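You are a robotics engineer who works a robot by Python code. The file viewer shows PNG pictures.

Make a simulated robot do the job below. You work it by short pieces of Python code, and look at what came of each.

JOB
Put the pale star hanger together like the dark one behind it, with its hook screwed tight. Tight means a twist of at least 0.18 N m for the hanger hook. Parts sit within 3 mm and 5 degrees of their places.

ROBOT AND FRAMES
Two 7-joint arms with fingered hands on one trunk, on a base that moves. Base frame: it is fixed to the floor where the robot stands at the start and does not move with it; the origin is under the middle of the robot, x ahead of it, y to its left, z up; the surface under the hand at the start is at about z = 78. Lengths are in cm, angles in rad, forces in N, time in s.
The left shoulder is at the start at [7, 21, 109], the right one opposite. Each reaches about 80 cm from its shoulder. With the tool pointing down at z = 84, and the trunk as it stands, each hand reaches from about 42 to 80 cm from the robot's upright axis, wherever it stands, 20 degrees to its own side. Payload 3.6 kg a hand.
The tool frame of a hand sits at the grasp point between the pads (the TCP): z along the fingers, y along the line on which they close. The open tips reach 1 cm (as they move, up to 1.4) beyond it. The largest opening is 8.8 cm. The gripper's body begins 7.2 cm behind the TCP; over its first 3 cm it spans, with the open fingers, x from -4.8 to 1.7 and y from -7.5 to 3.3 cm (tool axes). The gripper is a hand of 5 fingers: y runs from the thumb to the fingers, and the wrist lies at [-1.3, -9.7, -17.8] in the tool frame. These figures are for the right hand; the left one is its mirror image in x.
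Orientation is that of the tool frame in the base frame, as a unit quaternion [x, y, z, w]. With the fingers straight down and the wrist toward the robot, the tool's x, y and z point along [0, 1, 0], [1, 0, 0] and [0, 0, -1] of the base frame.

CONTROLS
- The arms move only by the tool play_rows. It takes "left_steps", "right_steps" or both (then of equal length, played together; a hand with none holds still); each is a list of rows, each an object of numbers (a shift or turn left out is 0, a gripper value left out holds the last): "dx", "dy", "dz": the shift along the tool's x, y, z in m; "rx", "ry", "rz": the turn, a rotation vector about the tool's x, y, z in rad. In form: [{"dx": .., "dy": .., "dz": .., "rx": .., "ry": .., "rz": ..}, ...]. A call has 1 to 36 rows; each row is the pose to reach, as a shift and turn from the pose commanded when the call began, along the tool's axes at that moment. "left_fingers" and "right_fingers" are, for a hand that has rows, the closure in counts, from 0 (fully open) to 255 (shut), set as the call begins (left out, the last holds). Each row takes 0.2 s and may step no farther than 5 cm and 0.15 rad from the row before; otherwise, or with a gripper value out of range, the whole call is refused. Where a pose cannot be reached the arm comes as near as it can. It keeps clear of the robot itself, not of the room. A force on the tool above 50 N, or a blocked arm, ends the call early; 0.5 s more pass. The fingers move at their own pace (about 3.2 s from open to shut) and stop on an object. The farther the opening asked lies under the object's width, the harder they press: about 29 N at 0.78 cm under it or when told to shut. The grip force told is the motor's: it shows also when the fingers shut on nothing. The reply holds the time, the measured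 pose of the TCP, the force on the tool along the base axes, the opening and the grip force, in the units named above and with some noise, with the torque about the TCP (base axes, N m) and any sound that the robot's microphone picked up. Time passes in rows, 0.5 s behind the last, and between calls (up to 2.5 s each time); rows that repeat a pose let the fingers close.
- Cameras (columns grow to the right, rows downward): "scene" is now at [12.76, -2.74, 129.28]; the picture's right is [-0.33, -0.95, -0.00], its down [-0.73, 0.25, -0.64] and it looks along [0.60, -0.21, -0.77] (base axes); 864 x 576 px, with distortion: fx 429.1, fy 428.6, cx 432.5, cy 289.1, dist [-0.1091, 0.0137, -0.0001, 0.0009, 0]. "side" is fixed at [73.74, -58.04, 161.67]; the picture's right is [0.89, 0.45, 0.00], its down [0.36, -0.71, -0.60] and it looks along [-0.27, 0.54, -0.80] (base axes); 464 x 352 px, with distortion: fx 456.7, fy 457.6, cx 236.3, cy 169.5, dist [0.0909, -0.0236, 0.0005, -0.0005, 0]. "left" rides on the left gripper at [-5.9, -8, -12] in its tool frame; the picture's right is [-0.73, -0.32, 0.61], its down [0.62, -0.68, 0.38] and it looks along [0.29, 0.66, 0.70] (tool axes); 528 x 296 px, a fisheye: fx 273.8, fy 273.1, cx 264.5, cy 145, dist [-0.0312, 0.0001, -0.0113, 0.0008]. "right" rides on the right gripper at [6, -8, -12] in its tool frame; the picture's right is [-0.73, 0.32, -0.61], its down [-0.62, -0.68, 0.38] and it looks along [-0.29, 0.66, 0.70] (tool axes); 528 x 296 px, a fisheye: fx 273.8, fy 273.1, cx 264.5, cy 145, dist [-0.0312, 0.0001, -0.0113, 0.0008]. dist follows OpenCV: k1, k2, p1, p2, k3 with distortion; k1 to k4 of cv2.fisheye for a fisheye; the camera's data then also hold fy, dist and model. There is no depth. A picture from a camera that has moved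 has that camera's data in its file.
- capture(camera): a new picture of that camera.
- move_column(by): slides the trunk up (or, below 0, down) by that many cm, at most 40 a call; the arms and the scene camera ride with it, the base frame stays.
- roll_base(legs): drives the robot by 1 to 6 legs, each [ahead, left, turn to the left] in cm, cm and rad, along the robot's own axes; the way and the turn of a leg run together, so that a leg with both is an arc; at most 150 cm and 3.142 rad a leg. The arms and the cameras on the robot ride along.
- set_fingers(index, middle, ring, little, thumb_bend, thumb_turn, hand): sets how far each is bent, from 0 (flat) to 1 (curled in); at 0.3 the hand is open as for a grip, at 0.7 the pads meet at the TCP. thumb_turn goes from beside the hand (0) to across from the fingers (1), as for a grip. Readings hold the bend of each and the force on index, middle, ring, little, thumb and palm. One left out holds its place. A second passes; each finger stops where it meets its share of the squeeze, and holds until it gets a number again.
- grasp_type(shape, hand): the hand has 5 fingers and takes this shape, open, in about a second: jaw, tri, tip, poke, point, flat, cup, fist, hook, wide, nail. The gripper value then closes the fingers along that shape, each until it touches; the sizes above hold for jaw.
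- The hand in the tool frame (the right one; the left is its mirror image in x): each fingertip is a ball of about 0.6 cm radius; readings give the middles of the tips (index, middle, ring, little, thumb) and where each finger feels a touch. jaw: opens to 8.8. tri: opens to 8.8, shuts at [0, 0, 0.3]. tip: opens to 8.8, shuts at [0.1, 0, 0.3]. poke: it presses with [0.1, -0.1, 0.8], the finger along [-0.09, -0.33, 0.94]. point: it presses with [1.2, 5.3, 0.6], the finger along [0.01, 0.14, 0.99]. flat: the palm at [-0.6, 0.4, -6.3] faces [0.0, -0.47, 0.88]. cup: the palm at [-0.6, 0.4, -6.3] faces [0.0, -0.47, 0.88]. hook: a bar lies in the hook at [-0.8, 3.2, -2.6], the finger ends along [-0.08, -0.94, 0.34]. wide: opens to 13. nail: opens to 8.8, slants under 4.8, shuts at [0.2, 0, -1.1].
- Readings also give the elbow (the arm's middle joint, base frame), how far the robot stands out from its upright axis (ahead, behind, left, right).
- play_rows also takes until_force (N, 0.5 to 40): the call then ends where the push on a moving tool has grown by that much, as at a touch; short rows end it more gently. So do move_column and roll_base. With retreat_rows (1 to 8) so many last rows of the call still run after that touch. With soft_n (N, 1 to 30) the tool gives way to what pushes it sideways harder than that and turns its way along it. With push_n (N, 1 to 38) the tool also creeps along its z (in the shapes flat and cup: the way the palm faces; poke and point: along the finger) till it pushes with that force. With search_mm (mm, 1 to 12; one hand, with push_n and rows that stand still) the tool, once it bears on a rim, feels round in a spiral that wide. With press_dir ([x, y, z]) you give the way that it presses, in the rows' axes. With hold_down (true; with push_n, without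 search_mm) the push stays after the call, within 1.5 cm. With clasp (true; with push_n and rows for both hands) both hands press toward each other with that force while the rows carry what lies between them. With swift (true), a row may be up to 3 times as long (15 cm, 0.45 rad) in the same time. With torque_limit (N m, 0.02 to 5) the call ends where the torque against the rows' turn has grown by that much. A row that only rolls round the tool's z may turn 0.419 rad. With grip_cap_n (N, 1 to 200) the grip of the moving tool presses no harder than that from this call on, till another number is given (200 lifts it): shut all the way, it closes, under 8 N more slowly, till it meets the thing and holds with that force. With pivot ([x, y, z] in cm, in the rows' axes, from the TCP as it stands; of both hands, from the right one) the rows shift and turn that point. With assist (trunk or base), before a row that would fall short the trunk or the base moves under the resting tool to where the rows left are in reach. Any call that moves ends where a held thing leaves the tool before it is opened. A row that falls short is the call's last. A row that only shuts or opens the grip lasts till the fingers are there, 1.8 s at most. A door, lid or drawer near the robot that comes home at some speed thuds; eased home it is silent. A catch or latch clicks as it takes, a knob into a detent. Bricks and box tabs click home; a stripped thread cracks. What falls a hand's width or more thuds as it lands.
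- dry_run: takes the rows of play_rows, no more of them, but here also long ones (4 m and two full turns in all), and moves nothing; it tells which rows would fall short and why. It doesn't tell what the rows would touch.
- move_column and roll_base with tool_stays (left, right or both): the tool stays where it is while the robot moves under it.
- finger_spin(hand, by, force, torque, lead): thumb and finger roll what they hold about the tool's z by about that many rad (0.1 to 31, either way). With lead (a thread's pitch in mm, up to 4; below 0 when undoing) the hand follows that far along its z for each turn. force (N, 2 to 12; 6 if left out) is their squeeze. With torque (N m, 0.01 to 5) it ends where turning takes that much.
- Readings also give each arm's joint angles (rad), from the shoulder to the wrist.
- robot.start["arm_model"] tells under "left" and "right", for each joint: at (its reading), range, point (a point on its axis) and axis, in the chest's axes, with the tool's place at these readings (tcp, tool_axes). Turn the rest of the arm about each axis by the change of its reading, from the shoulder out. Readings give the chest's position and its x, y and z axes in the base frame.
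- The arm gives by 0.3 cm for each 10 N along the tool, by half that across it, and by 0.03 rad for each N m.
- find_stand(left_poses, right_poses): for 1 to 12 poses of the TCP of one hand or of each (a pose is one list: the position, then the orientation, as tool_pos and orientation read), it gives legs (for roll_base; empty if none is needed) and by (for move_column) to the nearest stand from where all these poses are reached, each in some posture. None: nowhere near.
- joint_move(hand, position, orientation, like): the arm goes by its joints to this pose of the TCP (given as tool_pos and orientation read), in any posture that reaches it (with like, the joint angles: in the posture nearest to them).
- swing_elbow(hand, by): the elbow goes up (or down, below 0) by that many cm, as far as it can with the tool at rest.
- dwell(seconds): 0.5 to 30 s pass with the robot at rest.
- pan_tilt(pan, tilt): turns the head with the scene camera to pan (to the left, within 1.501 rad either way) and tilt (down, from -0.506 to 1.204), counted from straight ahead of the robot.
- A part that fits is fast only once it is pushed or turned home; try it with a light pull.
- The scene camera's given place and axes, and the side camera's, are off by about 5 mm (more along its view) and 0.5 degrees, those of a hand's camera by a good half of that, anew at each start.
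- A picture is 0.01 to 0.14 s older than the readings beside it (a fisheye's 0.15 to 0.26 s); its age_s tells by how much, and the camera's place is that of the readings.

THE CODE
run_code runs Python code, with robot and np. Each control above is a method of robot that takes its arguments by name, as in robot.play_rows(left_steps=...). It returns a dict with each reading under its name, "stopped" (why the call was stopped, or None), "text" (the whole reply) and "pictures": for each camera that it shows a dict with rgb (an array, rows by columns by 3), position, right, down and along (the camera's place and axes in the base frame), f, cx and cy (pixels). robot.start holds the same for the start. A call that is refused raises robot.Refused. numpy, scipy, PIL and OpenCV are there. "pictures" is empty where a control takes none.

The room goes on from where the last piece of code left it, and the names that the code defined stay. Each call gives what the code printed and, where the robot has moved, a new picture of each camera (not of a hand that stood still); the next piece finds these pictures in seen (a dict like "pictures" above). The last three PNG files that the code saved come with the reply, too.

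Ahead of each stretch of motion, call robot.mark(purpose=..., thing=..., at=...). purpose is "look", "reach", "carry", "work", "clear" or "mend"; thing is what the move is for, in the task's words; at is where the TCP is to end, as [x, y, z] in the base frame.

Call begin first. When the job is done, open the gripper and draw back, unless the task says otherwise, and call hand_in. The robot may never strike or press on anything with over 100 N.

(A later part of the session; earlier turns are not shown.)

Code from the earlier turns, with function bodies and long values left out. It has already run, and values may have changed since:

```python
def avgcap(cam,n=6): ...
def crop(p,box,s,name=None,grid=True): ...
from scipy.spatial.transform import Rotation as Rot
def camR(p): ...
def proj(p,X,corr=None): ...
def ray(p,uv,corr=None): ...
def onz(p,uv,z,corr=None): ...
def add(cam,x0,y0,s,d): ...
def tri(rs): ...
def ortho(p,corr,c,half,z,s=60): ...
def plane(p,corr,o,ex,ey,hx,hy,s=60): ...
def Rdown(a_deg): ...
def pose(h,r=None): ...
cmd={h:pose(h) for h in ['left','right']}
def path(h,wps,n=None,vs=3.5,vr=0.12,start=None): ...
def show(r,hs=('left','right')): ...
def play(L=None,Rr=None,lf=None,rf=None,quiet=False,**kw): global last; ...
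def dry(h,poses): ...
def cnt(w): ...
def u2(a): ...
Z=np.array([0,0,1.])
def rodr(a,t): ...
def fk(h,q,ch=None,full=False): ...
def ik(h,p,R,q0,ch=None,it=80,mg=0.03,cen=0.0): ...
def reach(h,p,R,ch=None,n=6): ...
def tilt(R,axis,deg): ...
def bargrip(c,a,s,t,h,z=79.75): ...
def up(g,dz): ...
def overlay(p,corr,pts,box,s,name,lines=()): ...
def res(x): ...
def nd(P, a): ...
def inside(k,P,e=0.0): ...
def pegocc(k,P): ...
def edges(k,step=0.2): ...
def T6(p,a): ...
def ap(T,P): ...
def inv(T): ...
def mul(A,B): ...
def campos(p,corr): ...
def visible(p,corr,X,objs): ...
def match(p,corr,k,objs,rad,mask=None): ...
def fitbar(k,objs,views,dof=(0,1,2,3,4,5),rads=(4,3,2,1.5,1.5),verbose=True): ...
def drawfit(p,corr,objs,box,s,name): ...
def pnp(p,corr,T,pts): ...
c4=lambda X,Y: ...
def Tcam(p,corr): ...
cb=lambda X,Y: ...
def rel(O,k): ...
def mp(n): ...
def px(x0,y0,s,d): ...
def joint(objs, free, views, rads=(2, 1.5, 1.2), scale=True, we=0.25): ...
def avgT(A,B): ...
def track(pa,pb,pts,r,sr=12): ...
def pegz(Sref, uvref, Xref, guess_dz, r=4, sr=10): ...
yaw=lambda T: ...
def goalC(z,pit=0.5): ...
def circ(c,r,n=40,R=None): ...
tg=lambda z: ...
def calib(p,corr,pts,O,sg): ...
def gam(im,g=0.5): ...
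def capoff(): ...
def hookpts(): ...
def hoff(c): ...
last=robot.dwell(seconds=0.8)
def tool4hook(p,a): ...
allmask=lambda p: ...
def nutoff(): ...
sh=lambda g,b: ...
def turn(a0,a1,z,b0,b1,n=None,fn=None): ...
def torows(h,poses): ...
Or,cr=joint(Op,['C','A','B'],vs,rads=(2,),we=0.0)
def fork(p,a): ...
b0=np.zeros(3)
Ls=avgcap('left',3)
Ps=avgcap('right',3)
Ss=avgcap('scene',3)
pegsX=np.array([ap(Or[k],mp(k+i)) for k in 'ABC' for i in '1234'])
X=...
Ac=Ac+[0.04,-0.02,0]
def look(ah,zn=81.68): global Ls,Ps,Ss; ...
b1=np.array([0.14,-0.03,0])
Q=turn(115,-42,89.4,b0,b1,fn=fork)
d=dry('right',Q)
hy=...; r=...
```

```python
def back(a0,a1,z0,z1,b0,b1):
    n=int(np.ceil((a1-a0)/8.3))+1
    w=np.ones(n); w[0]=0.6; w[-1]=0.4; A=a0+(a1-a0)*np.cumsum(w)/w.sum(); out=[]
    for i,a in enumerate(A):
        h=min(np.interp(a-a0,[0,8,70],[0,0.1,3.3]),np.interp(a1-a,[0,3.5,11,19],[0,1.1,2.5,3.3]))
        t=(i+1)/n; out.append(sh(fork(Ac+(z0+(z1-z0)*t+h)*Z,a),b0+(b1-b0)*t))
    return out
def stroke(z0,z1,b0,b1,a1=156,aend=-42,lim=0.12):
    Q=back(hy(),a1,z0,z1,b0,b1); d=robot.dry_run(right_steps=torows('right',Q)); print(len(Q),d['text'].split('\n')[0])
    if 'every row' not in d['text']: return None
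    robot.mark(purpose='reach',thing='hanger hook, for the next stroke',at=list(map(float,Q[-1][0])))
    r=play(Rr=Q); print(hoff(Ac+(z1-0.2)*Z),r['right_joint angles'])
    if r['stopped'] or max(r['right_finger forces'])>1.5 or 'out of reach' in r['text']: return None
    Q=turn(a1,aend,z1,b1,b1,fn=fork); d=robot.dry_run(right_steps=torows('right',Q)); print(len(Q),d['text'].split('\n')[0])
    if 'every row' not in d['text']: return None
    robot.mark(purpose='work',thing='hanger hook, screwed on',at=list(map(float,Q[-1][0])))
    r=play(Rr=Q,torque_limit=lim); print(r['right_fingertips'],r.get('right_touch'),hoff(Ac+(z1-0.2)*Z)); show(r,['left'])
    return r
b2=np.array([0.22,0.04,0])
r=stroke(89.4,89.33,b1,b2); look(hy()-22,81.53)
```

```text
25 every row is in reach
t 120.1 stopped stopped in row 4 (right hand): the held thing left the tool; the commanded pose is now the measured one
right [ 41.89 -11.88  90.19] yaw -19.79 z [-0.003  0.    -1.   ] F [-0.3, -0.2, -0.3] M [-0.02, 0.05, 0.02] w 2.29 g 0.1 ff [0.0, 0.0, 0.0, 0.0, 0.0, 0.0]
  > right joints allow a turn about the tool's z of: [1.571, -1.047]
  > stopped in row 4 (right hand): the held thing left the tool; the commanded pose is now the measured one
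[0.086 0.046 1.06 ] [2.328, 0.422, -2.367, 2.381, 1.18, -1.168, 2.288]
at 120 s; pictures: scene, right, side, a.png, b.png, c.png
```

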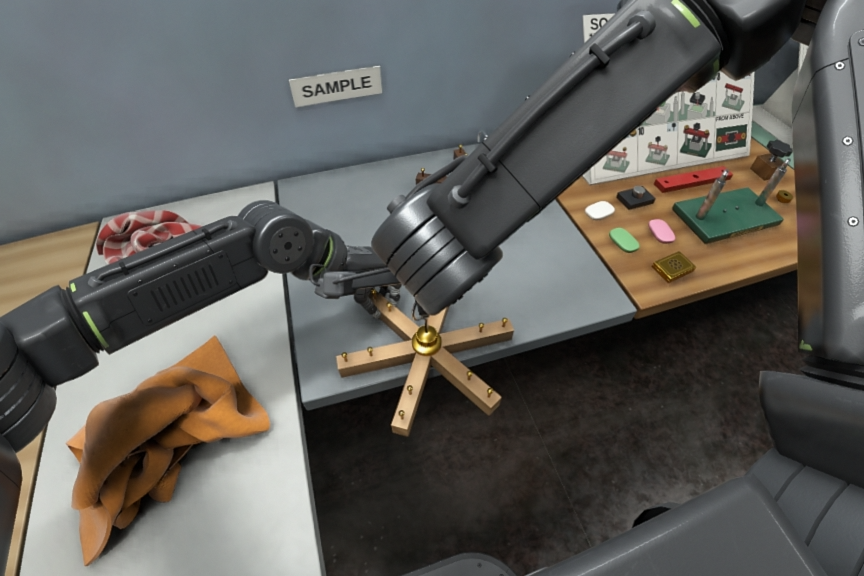

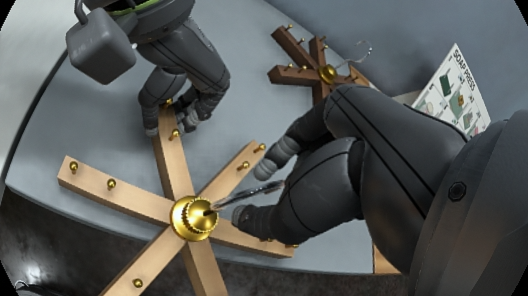

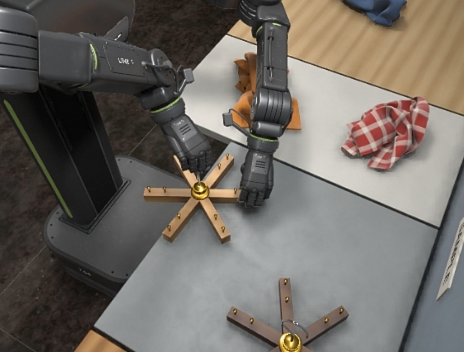

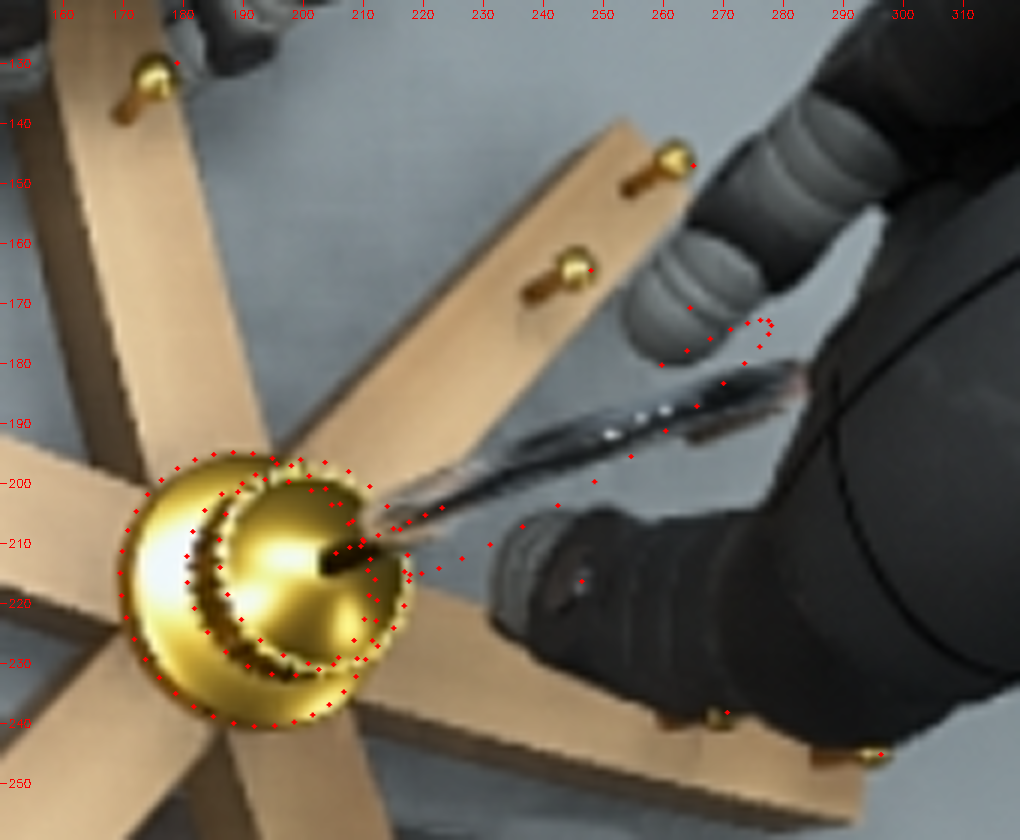

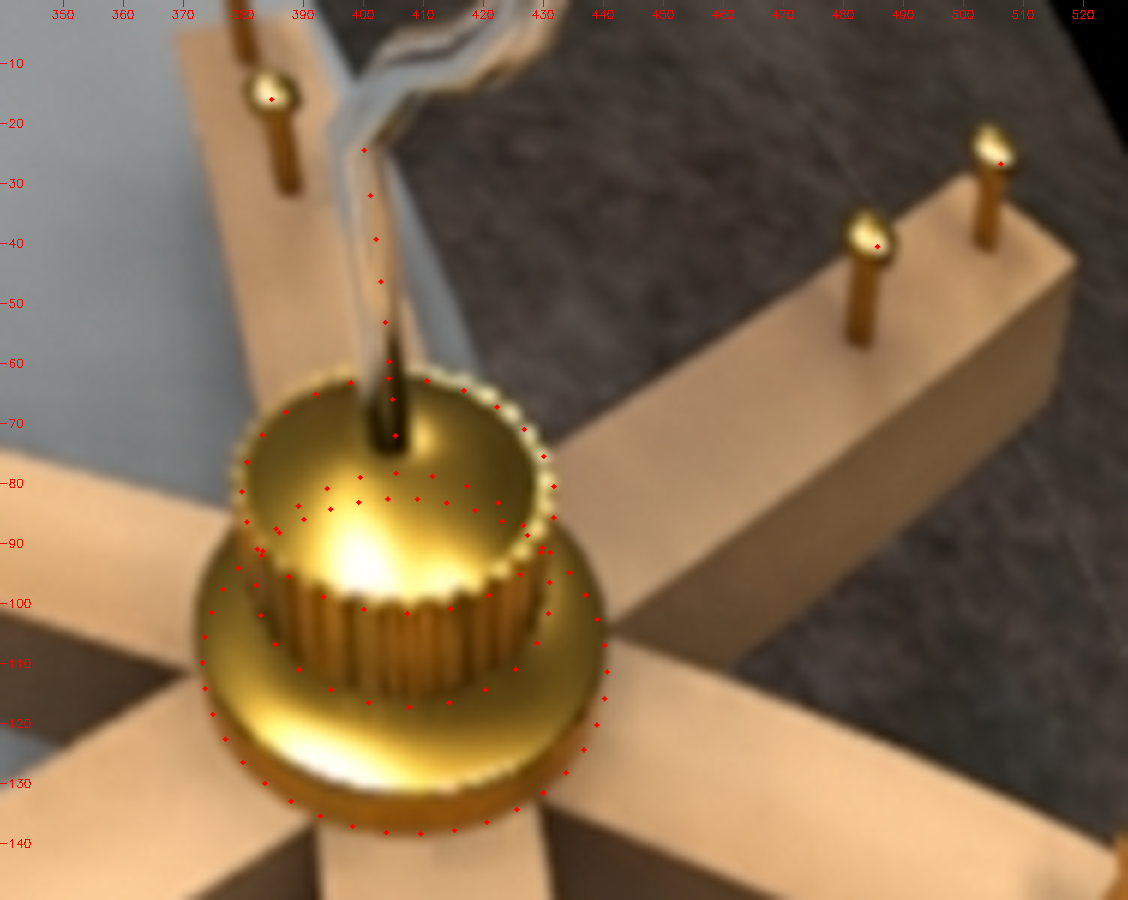

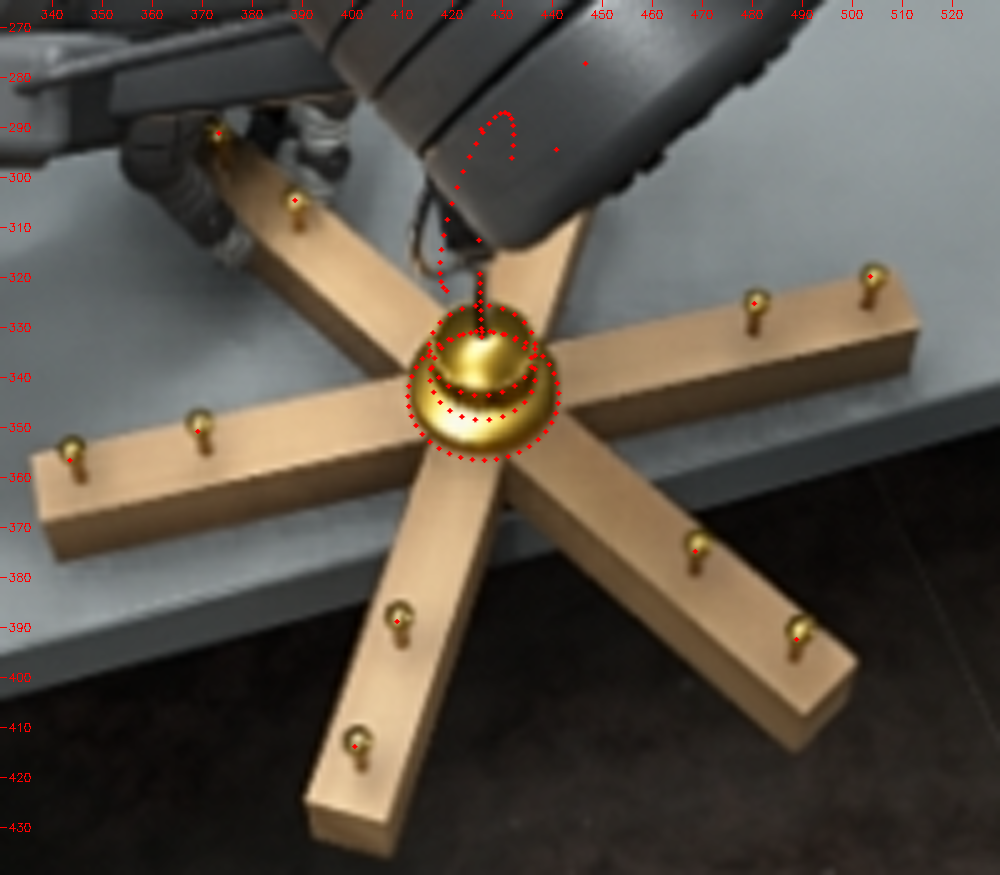

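```python
import inspect
print(cmd['right'][0], hy())
print(last['text'] if isinstance(last,dict) and 'text' in last else last)
```

```text
[ 41.89 -11.88  90.19] -19.790665034107043
time: 120.1
left_tool_pos: [50.11, -8.35, 79.96]
left_orientation: [0.966, 0.227, -0.118, 0.028]
left_contact_force: [-0.4, 0.7, 6.6]
left_still pressing with: 7
left_moment: [0.01, 0.0, -0.06]
left_width: 1.03
left_gripper_force: 17.4
left_shape: jaw
left_bend: [0.66, 0.66, 0.65, 0.71, 0.6, 1.0]
left_finger forces: [10.8, 6.7, 1.0, 0.0, 19.2, 0.0]
left_fingertips: [[-0.33, 1.0, 0.34], [1.0, 0.96, 0.31], [2.37, 1.23, -0.01], [3.51, 0.53, -1.1], [0.13, -1.67, 0.22]]
left_touch: [[-0.28, 0.81, 0.28], [0.98, 0.74, 0.32], [2.42, 0.73, -0.1], -, [0.1, -1.27, 0.2]]
left_joint angles: [1.33, 0.318, -1.607, 1.449, 1.597, -0.78, 0.005]
left_elbow: [35.93, 28.21, 101.46]
right_tool_pos: [41.89, -11.88, 90.19]
right_orientation: [0.818, 0.575, -0.001, -0.001]
right_contact_force: [-0.3, -0.2, -0.3]
right_moment: [-0.02, 0.05, 0.02]
right_width: 2.29
right_gripper_force: 0.1
right_shape: tip
right_bend: [0.61, 0.93, 0.95, 0.97, 0.6, 1.0]
right_finger forces: [0.0, 0.0, 0.0, 0.0, 0.0, 0.0]
right_fingertips: [[0.02, 1.59, 0.32], [-0.66, -0.35, -4.01], [-2.09, -0.59, -4.7], [-3.14, -0.63, -5.25], [0.01, -1.77, 0.16]]
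right_joint angles: [2.328, 0.422, -2.367, 2.381, 1.18, -1.168, 2.288]
right_elbow: [29.35, -31.51, 127.0]
right joints allow a turn about the tool's z of: [1.571, -1.047]
trunk travel left (down, up): [-62.4, 31.6]
robot x, y, heading: [0.38, -0.01, 0.003]
stands out: [57.0, 26.7, 34.2, 39.0]
chest position: [0.23, -0.07, 108.78]
chest axes: [[1.0, 0.0001, -0.0019], [-0.0001, 1.0, 0.0003], [0.0019, -0.0003, 1.0]]
head pan, tilt: [-0.333, 0.88]
stopped in row 4 (right hand): the held thing left the tool; the commanded pose is now the measured one
at 120 s; pictures: none, as the robot has not moved
```

```python
look(-64,81.6); print(Ac, hoff(Ac+89.2*Z))
```

```text
[ 41.959 -11.814   0.   ] [0.086 0.046 0.99 ]
at 120 s; pictures: a.png, b.png, c.png
```

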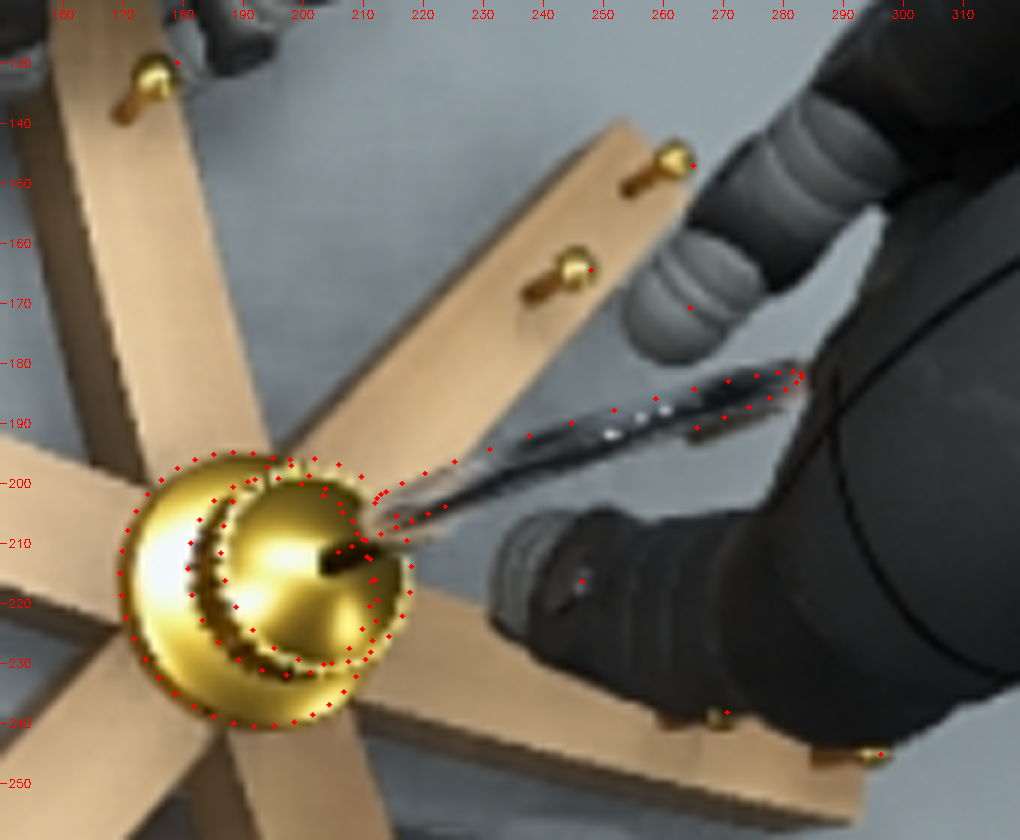

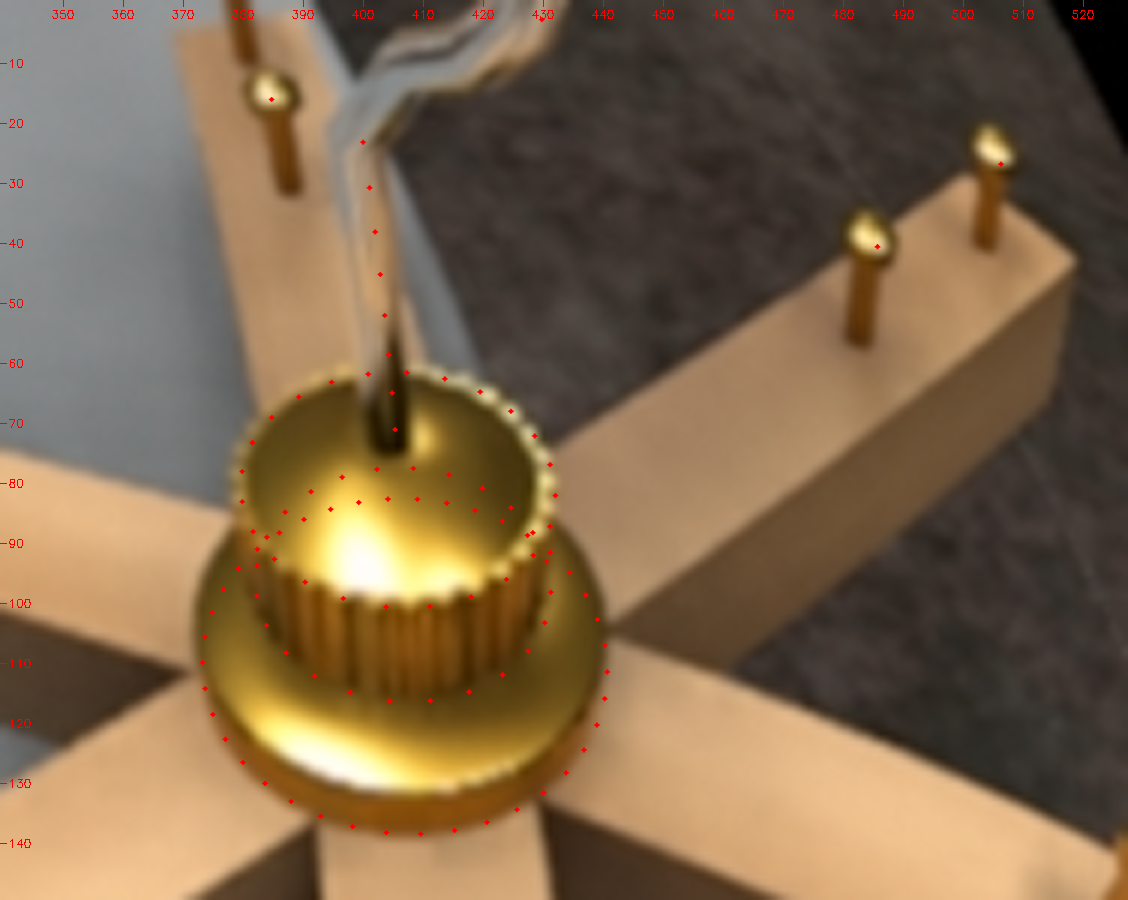

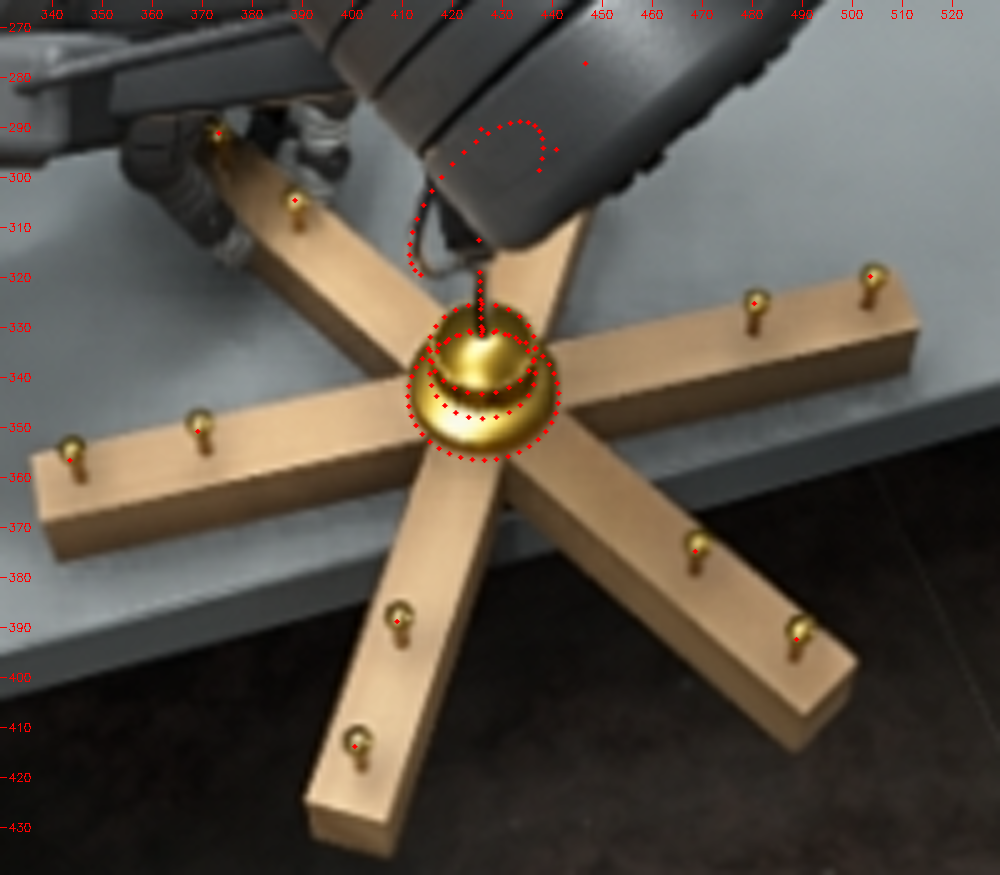

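```python
def back2(a0,a1,z1,b1,ztop=92.6):
    p0=cmd['right'][0].copy()
    n=int(np.ceil((a1-a0)/8.3))+1
    w=np.ones(n); w[0]=0.6; w[-1]=0.4; A=a0+(a1-a0)*np.cumsum(w)/w.sum(); out=[]
    b0=p0-fork(Ac+p0[2]*Z,a0)[0]
    for i,a in enumerate(A):
        if p0[2]<89.8: zu=np.interp(a,[a0,a0+8,30],[p0[2],p0[2]+0.1,ztop])
        else: zu=np.interp(a,[a0,30],[p0[2],ztop])
        zd=z1+np.interp(a1-a,[0,3.5,11,19],[0,1/3,0.76,1])*(ztop-z1)
        t=(i+1)/n; out.append(sh(fork(Ac+min(zu,zd)*Z,a),b0+(b1-b0)*t))
    return out
b3=np.array([0.08,0.02,0])
Q=back2(hy(),156,89.3,b3); d=robot.dry_run(right_steps=torows('right',Q)); print(len(Q),d['text'].split('\n')[0])
print(np.array([q[0] for q in Q]))
if 'every row' in d['text']:
    robot.mark(purpose='reach',thing='hanger hook, for the next stroke',at=list(map(float,Q[-1][0])))
    r=play(Rr=Q); print(hoff(Ac+89.1*Z),r['right_joint angles']); look(-64,81.6)
```

```text
23 every row is in reach
[[ 41.902 -11.875  90.422]
 [ 41.915 -11.867  90.809]
 [ 41.928 -11.859  91.196]
 [ 41.94  -11.85   91.582]
 [ 41.95  -11.84   91.969]
 [ 41.96  -11.83   92.356]
 [ 41.968 -11.82   92.6  ]
 [ 41.975 -11.81   92.6  ]
 [ 41.981 -11.801  92.6  ]
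 [ 41.986 -11.792  92.6  ]
 [ 41.991 -11.783  92.6  ]
 [ 41.994 -11.774  92.6  ]
 [ 41.996 -11.767  92.6  ]
 [ 41.997 -11.76   92.6  ]
 [ 41.998 -11.755  92.6  ]
 [ 41.999 -11.75   92.6  ]
 [ 41.999 -11.747  92.6  ]
 [ 41.999 -11.744  92.6  ]
 [ 41.999 -11.743  92.6  ]
 [ 41.999 -11.743  92.6  ]
 [ 41.999 -11.744  91.826]
 [ 42.    -11.746  90.305]
 [ 42.006 -11.746  89.3  ]]
t 125.1 stopped None
right [ 41.91 -11.65  89.18] yaw 155.92 z [-0.002 -0.001 -1.   ] F [-0.1, -0.8, 0.0] M [0.0, 0.0, 0.05] w 2.34 g 0.0 ff [0.0, 0.0, 0.1, 0.1, 0.1, 0.0]
  > right joints allow a turn about the tool's z of: [1.396, -0.524]
[ 0.129 -0.112  0.08 ] [1.894, 0.579, -2.08, 1.66, 2.466, -1.408, -1.918]
at 125 s; pictures: scene, right, side, a.png, b.png, c.png
```

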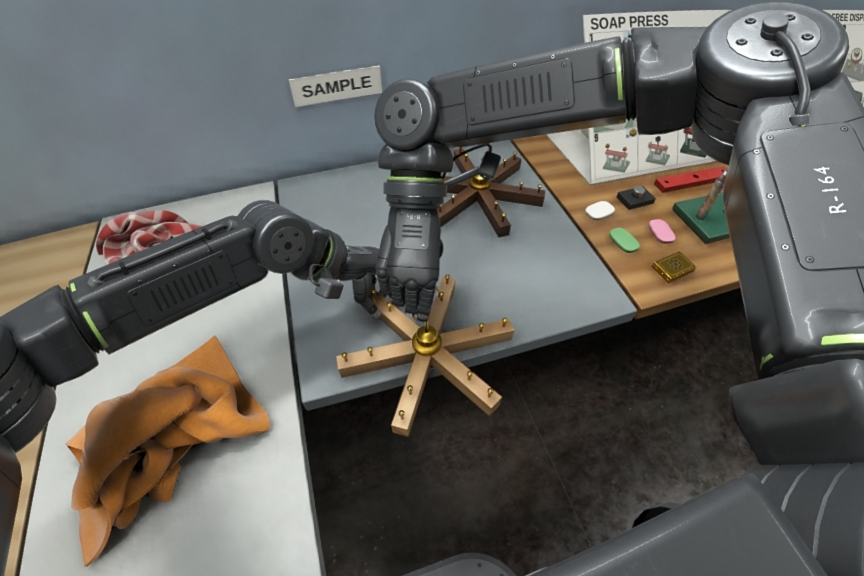

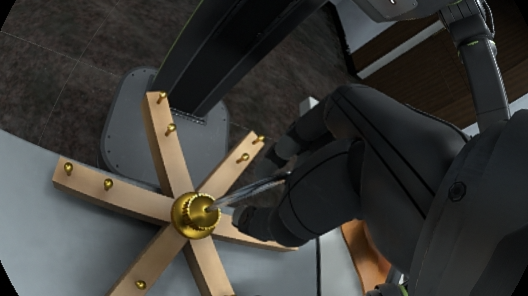

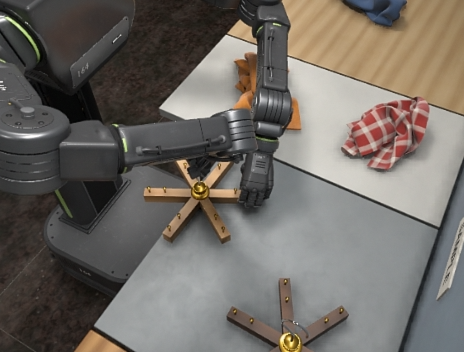

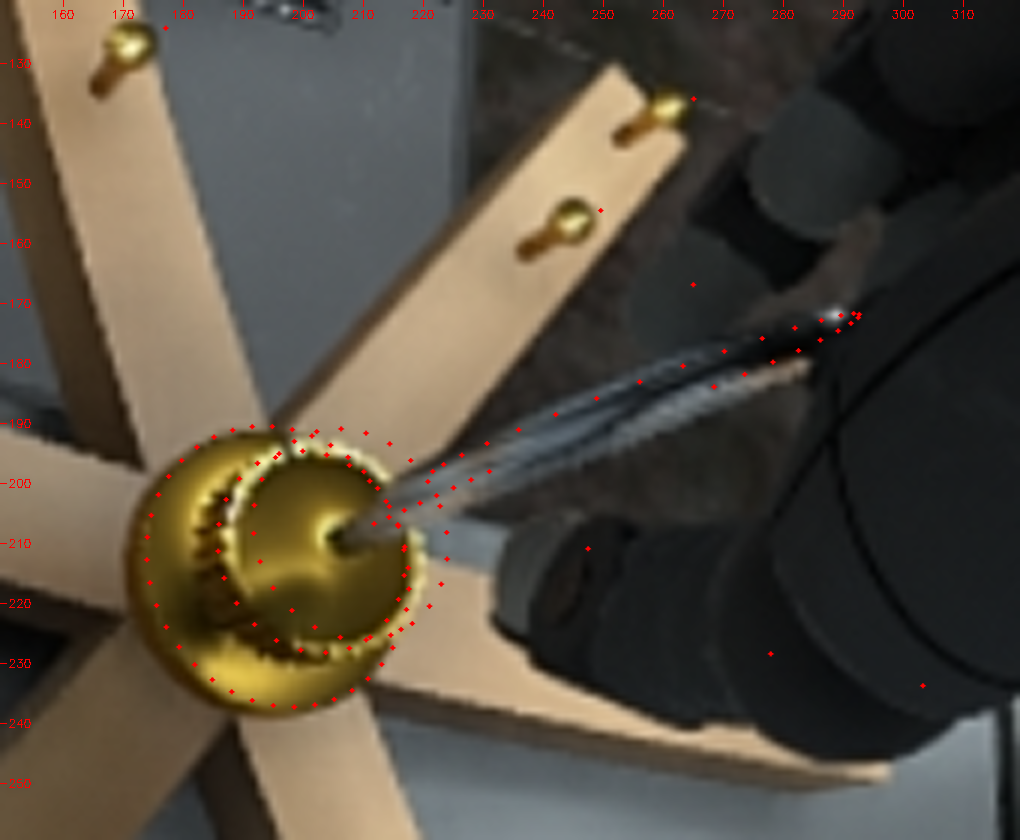

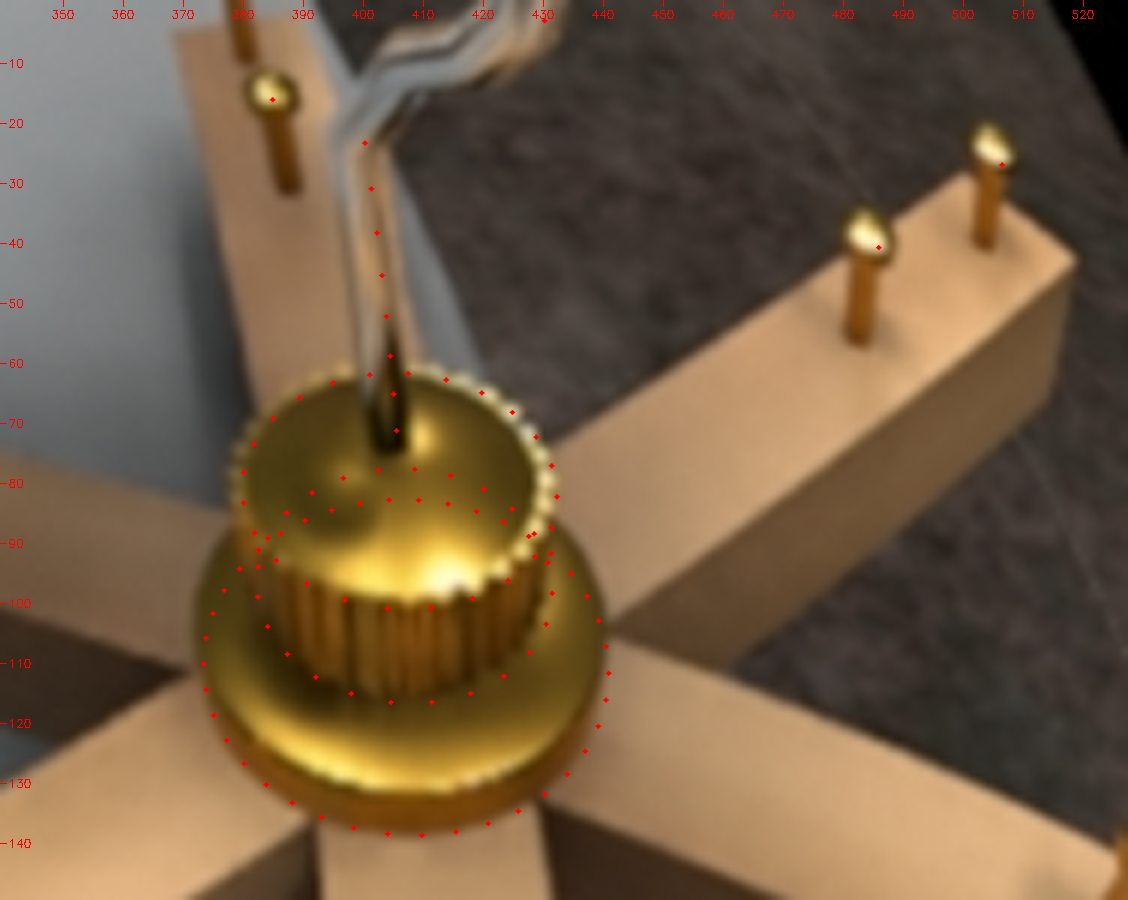

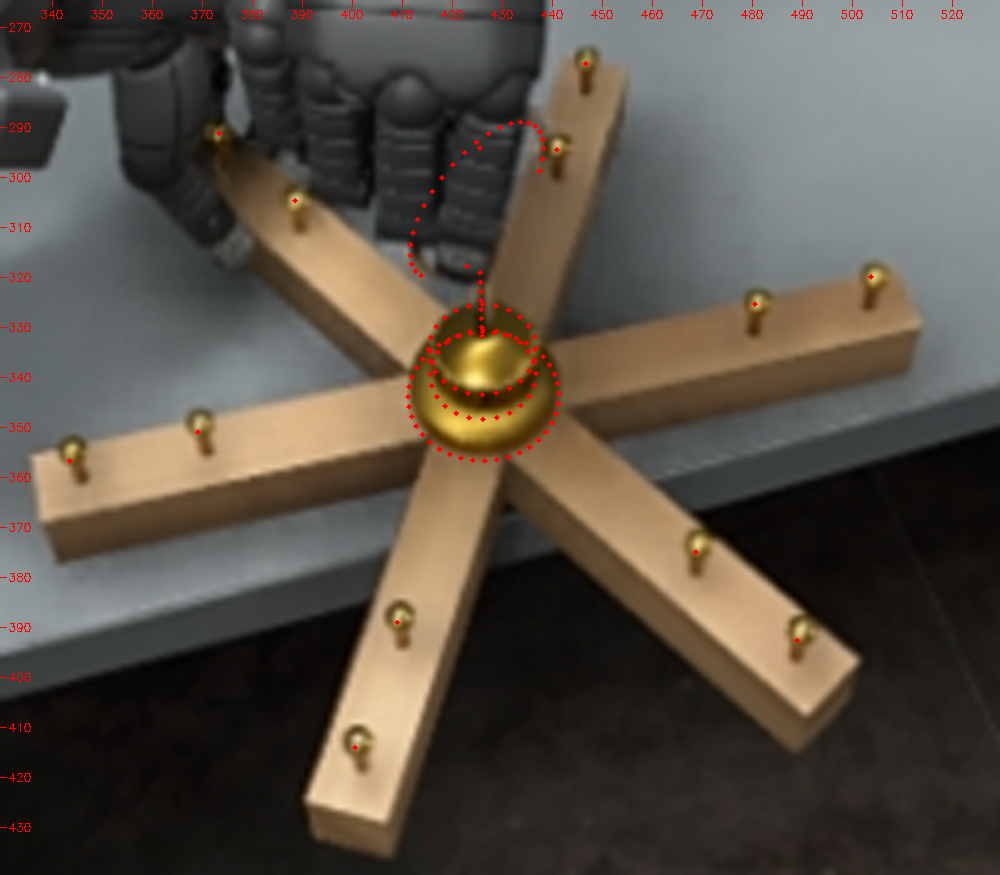

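```python
b4=np.array([0.1,-0.03,0])
Q=turn(156,-42,89.3,b3,b4,fn=fork); d=robot.dry_run(right_steps=torows('right',Q)); print(len(Q),d['text'].split('\n')[0])
if 'every row' in d['text']:
    robot.mark(purpose='work',thing='hanger hook, screwed on',at=list(map(float,Q[-1][0])))
    r=play(Rr=Q,torque_limit=0.12); print(r['right_fingertips'],r.get('right_touch'),hoff(Ac+89.1*Z)); show(r,['left']); look(hy()-22-180,81.53)
```

```text
27 every row is in reach
t 131.0 stopped None
right [ 42.09 -11.99  89.28] yaw -41.99 z [ 0.004 -0.    -1.   ] F [0.4, -2.1, -1.0] M [-0.01, -0.01, 0.03] w 2.34 g 0.1 ff [0.1, 0.1, 0.1, 0.0, 1.8, 0.0]
  > right joints allow a turn about the tool's z of: [1.222, -1.571]
[[0.02, 1.59, 0.32], [-0.66, -0.35, -4.01], [-2.09, -0.59, -4.7], [-3.14, -0.63, -5.25], [0.01, -1.77, 0.16]] [None, None, None, None, [0.52, -1.77, -0.19]] [ 0.043 -0.216  0.179]
t 131.0 stopped None
left [50.14 -8.36 79.95] yaw -63.55 z [-0.215 -0.108 -0.971] F [-1.2, 0.3, 8.2] M [0.04, 0.01, -0.08] w 1.03 g 17.3 ff [10.9, 6.6, 1.0, 0.1, 19.1, 0.1]
  > right joints allow a turn about the tool's z of: [1.222, -1.571]
at 131 s; pictures: scene, right, side, a.png, b.png, c.png
```

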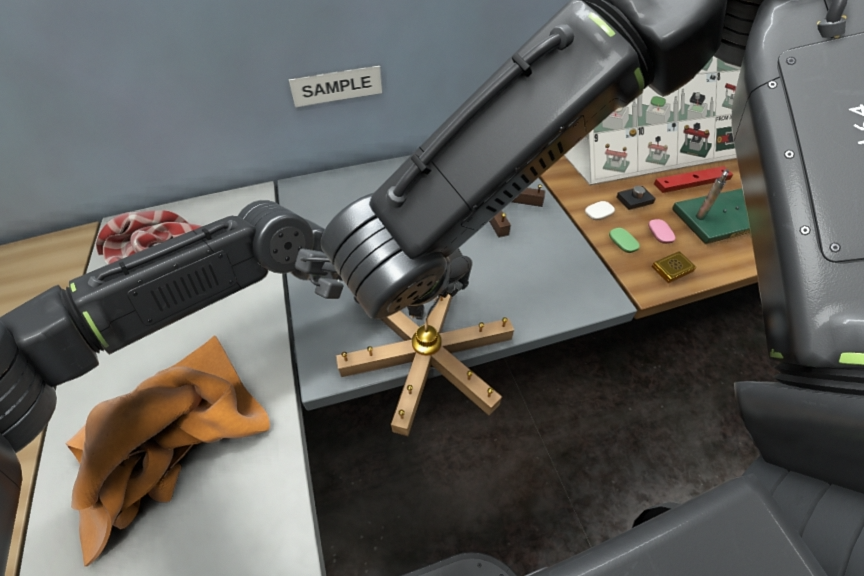

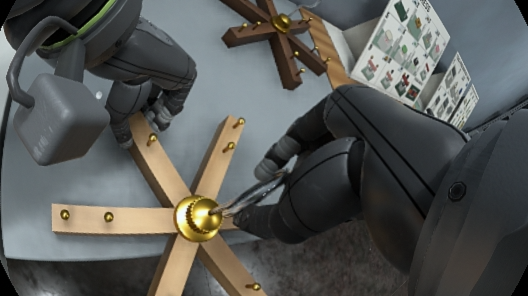

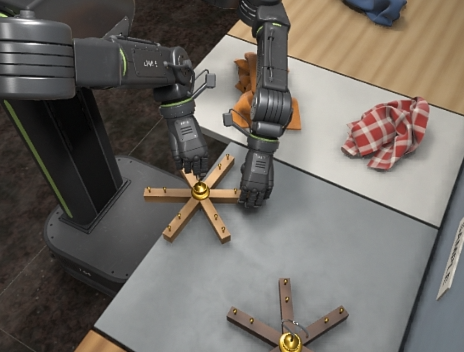

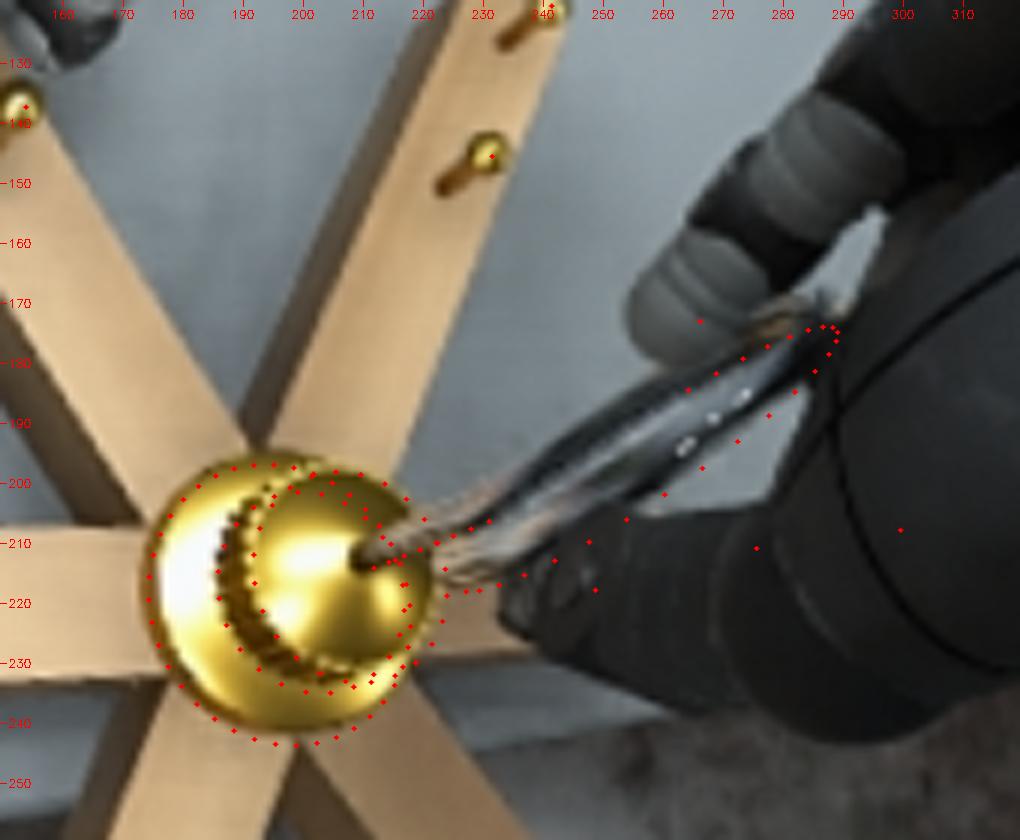

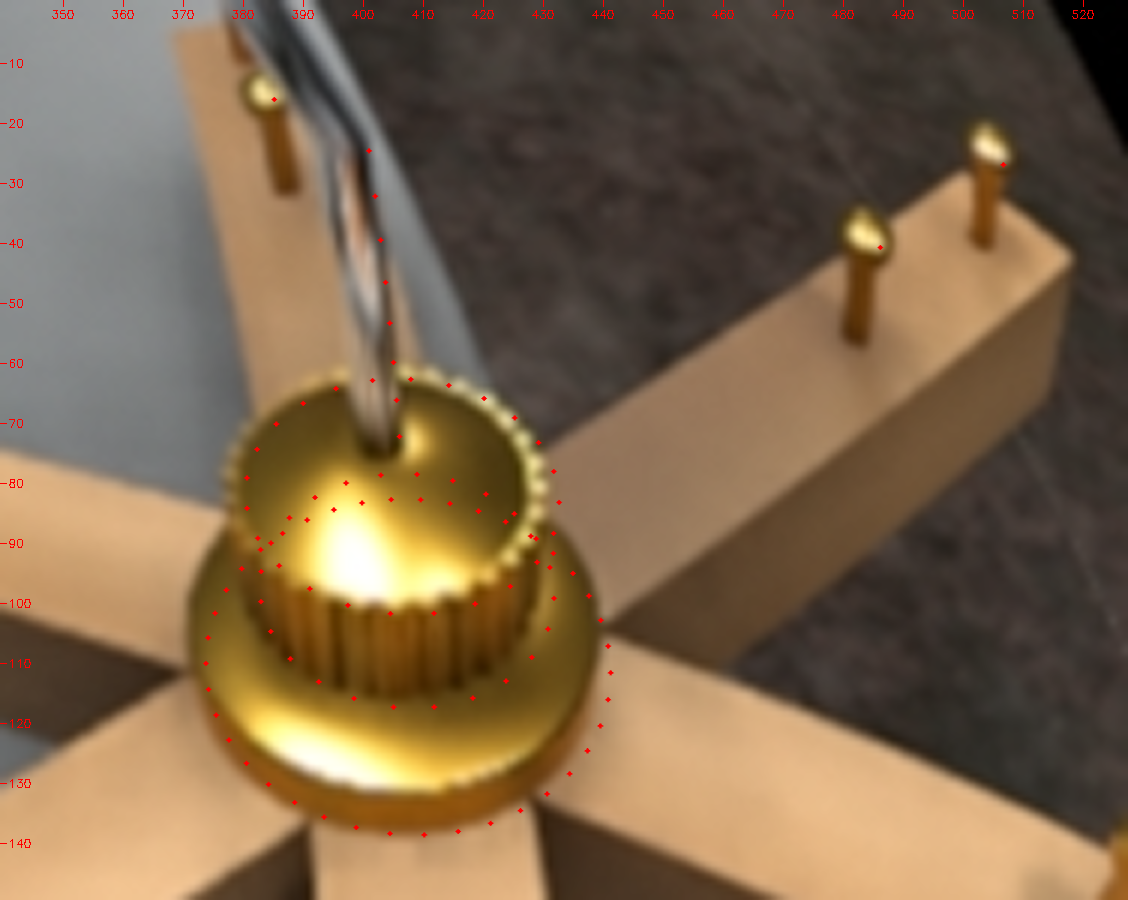

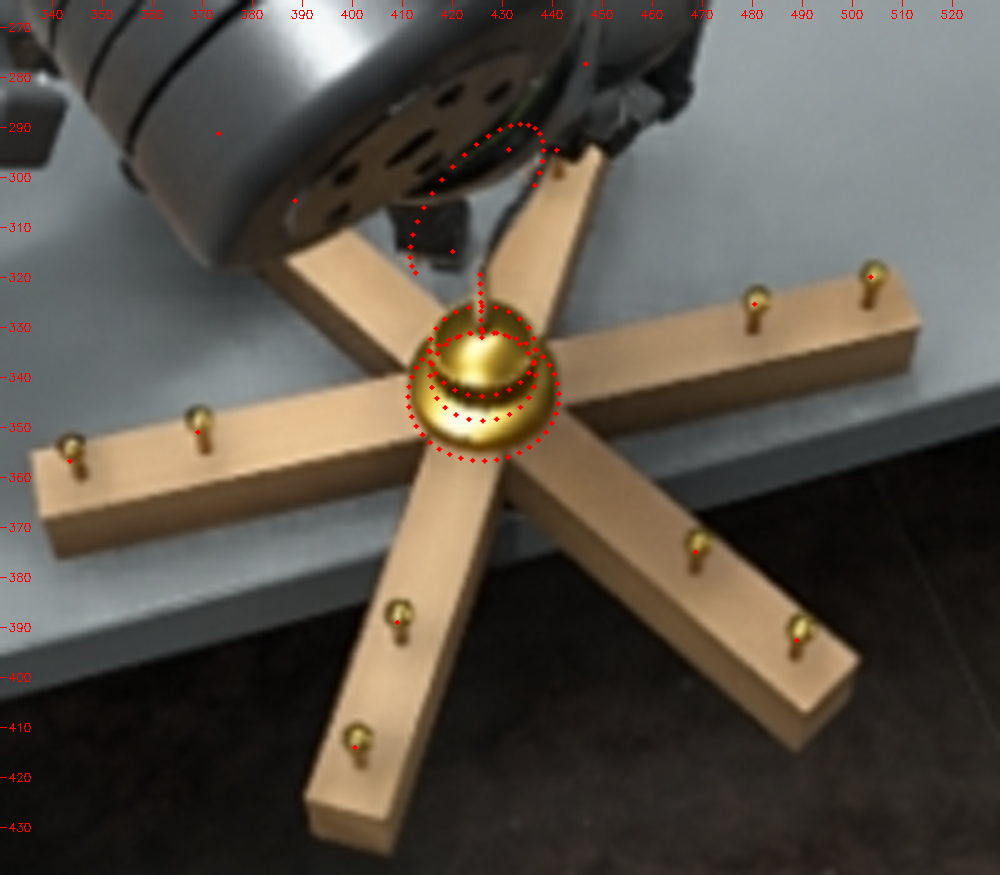

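```python
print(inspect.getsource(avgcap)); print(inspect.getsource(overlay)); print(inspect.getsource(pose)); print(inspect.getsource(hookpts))
rs=[robot.capture(camera='right') for i in range(6)]
print(rs[0].keys())
for k in ['right_tool_pos','right_contact_force','right_moment','right_finger forces','left_contact_force','time']:
    print(k,np.mean([r[k] for r in rs],0),np.std([r[k] for r in rs],0))
print(cmd['right'][0])
```

```text
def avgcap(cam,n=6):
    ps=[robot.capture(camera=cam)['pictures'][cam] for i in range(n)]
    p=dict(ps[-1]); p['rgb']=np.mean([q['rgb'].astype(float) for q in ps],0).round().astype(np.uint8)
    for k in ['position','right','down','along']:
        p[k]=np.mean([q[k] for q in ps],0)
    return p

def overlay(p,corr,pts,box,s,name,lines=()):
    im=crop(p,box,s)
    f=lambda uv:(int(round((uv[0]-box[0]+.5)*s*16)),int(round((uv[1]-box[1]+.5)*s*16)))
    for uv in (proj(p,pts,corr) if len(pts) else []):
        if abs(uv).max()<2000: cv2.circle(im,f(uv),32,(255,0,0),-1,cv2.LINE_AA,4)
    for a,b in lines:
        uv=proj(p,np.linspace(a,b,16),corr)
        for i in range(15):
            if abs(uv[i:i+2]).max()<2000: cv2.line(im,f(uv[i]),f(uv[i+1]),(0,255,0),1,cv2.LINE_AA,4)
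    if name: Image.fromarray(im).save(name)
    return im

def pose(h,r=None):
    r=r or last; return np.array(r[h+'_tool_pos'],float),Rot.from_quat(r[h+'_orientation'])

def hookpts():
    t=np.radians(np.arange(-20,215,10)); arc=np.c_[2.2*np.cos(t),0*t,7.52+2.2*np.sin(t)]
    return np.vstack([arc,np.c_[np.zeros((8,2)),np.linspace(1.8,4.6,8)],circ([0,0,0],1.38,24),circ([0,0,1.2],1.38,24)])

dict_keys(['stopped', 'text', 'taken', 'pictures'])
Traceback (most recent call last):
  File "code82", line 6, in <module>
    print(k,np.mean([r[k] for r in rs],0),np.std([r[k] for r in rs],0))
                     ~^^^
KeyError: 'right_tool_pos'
at 131 s; pictures: none, as the robot has not moved
```

```python
print(rs[0]['text'], rs[0]['taken'], {k:v for k,v in rs[0]['pictures']['right'].items() if k!='rgb'})
def campose(p):
    Cb=np.array([p['right'],p['down'],p['along']]).T
    Ct=np.array([[-0.73,0.32,-0.61],[-0.62,-0.68,0.38],[-0.29,0.66,0.70]]).T
    R=Rot.from_matrix(Cb)*Rot.from_matrix(Ct).inv()
    return np.array(p['position'])-R.apply([6,-8,-12]),R
for q in rs: 
    p=q['pictures']['right']; print(campose(p)[0], pose('right')[1].inv().apply(np.array(p['position'])-pose('right')[0]))
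```

```text
taken  {'position': array([ 40.32,  -2.11, 101.33]), 'right': array([-0.247, -0.755,  0.608]), 'down': array([-0.922, -0.009, -0.387]), 'along': array([ 0.297, -0.656, -0.694]), 'f': 273.8, 'cx': 264.5, 'cy': 145.0, 'fy': 273.1, 'dist': array([-0.031,  0.   , -0.011,  0.001]), 'model': 'fisheye', 'age_s': 0.197}
[ 42.317 -11.938  89.354] [  6.193  -7.884 -12.06 ]
[ 42.317 -11.938  89.354] [  6.193  -7.884 -12.06 ]
[ 42.317 -11.938  89.354] [  6.193  -7.884 -12.06 ]
[ 42.317 -11.938  89.354] [  6.193  -7.884 -12.06 ]
[ 42.317 -11.938  89.354] [  6.193  -7.884 -12.06 ]
[ 42.317 -11.938  89.354] [  6.193  -7.884 -12.06 ]
at 131 s; pictures: none, as the robot has not moved
```

```python
def turn2(a0,a1,z0,z1,b0,b1,step=7.8):
    n=int(np.ceil(abs(a1-a0)/step))+1
    w=np.ones(n); w[0]=w[-1]=0.5; u=np.cumsum(w)/w.sum()
    return [sh(fork(Ac+(z0+(z1-z0)*t)*Z,a0+(a1-a0)*t),b0+(b1-b0)*t) for t in u]
hist=[Ls]
def stroke2(z,b0,b1,a1=156,aend=-42,lim=0.12):
    for k in range(2):
        Q=back2(hy(),a1,z,b0,ztop=z+3.3); d=robot.dry_run(right_steps=torows('right',Q)); print(len(Q),d['text'].split('\n')[0])
        if 'every row' not in d['text']: return None
        if k==0: robot.mark(purpose='reach',thing='hanger hook, for the next stroke',at=list(map(float,Q[-1][0])))
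        r=play(Rr=Q); print(hoff(Ac+(z-0.2)*Z),r['right_joint angles'])
        if not (r['stopped'] and 'held thing left' in r['text'] and hy()<15): break
    if r['stopped'] or max(r['right_finger forces'])>1.5 or 'out of reach' in r['text']: return None
    Q=turn2(a1,aend,z,z-0.06,b0,b1); d=robot.dry_run(right_steps=torows('right',Q)); print(len(Q),d['text'].split('\n')[0])
    if 'every row' not in d['text']: return None
    robot.mark(purpose='work',thing='hanger hook, screwed on',at=list(map(float,Q[-1][0])))
    r=play(Rr=Q,torque_limit=lim); print(r['right_fingertips'],r.get('right_touch'),hoff(Ac+(z-0.2)*Z)); show(r,['left'])
    return r
r=stroke2(89.25,np.array([0.1,-0.05,0]),np.array([0.0,0.0,0]))
look(hy()-22,81.47); hist.append(Ls)
```

```text
25 every row is in reach
t 136.6 stopped None
right [ 41.98 -11.89  89.04] yaw 156.01 z [ 0.004  0.001 -1.   ] F [0.8, 0.4, -0.1] M [0.0, 0.02, -0.01] w 2.21 g 0.0 ff [0.0, 0.0, 0.0, 0.0, 0.1, 0.1]
  > right joints allow a turn about the tool's z of: [1.396, -0.524]
[-0.061  0.05  -0.01 ] [1.894, 0.585, -2.08, 1.665, 2.461, -1.403, -1.922]
27 every row is in reach
t 142.6 stopped None
right [ 41.96 -11.86  89.19] yaw -41.99 z [ 0.003  0.003 -1.   ] F [-0.4, -1.0, -0.8] M [-0.01, -0.03, 0.04] w 2.02 g 0.2 ff [0.3, 0.0, 0.0, 0.1, 1.4, 0.0]
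  > right joints allow a turn about the tool's z of: [1.222, -1.571]
[[0.0, 1.61, 0.38], [-0.66, -0.35, -4.01], [-2.09, -0.59, -4.7], [-3.14, -0.63, -5.25], [0.08, -1.69, 0.15]] [[-0.46, 1.86, -0.12], None, None, None, [0.45, -1.75, -0.19]] [ 0.033 -0.031  0.14 ]
t 142.6 stopped None
left [50.14 -8.36 79.95] yaw -63.55 z [-0.215 -0.108 -0.971] F [-0.6, 0.5, 6.6] M [0.04, 0.0, -0.06] w 1.03 g 17.6 ff [10.9, 6.8, 1.1, 0.1, 19.1, 0.1]
  > right joints allow a turn about the tool's z of: [1.222, -1.571]
at 143 s; pictures: scene, right, side, a.png, b.png, c.png
```

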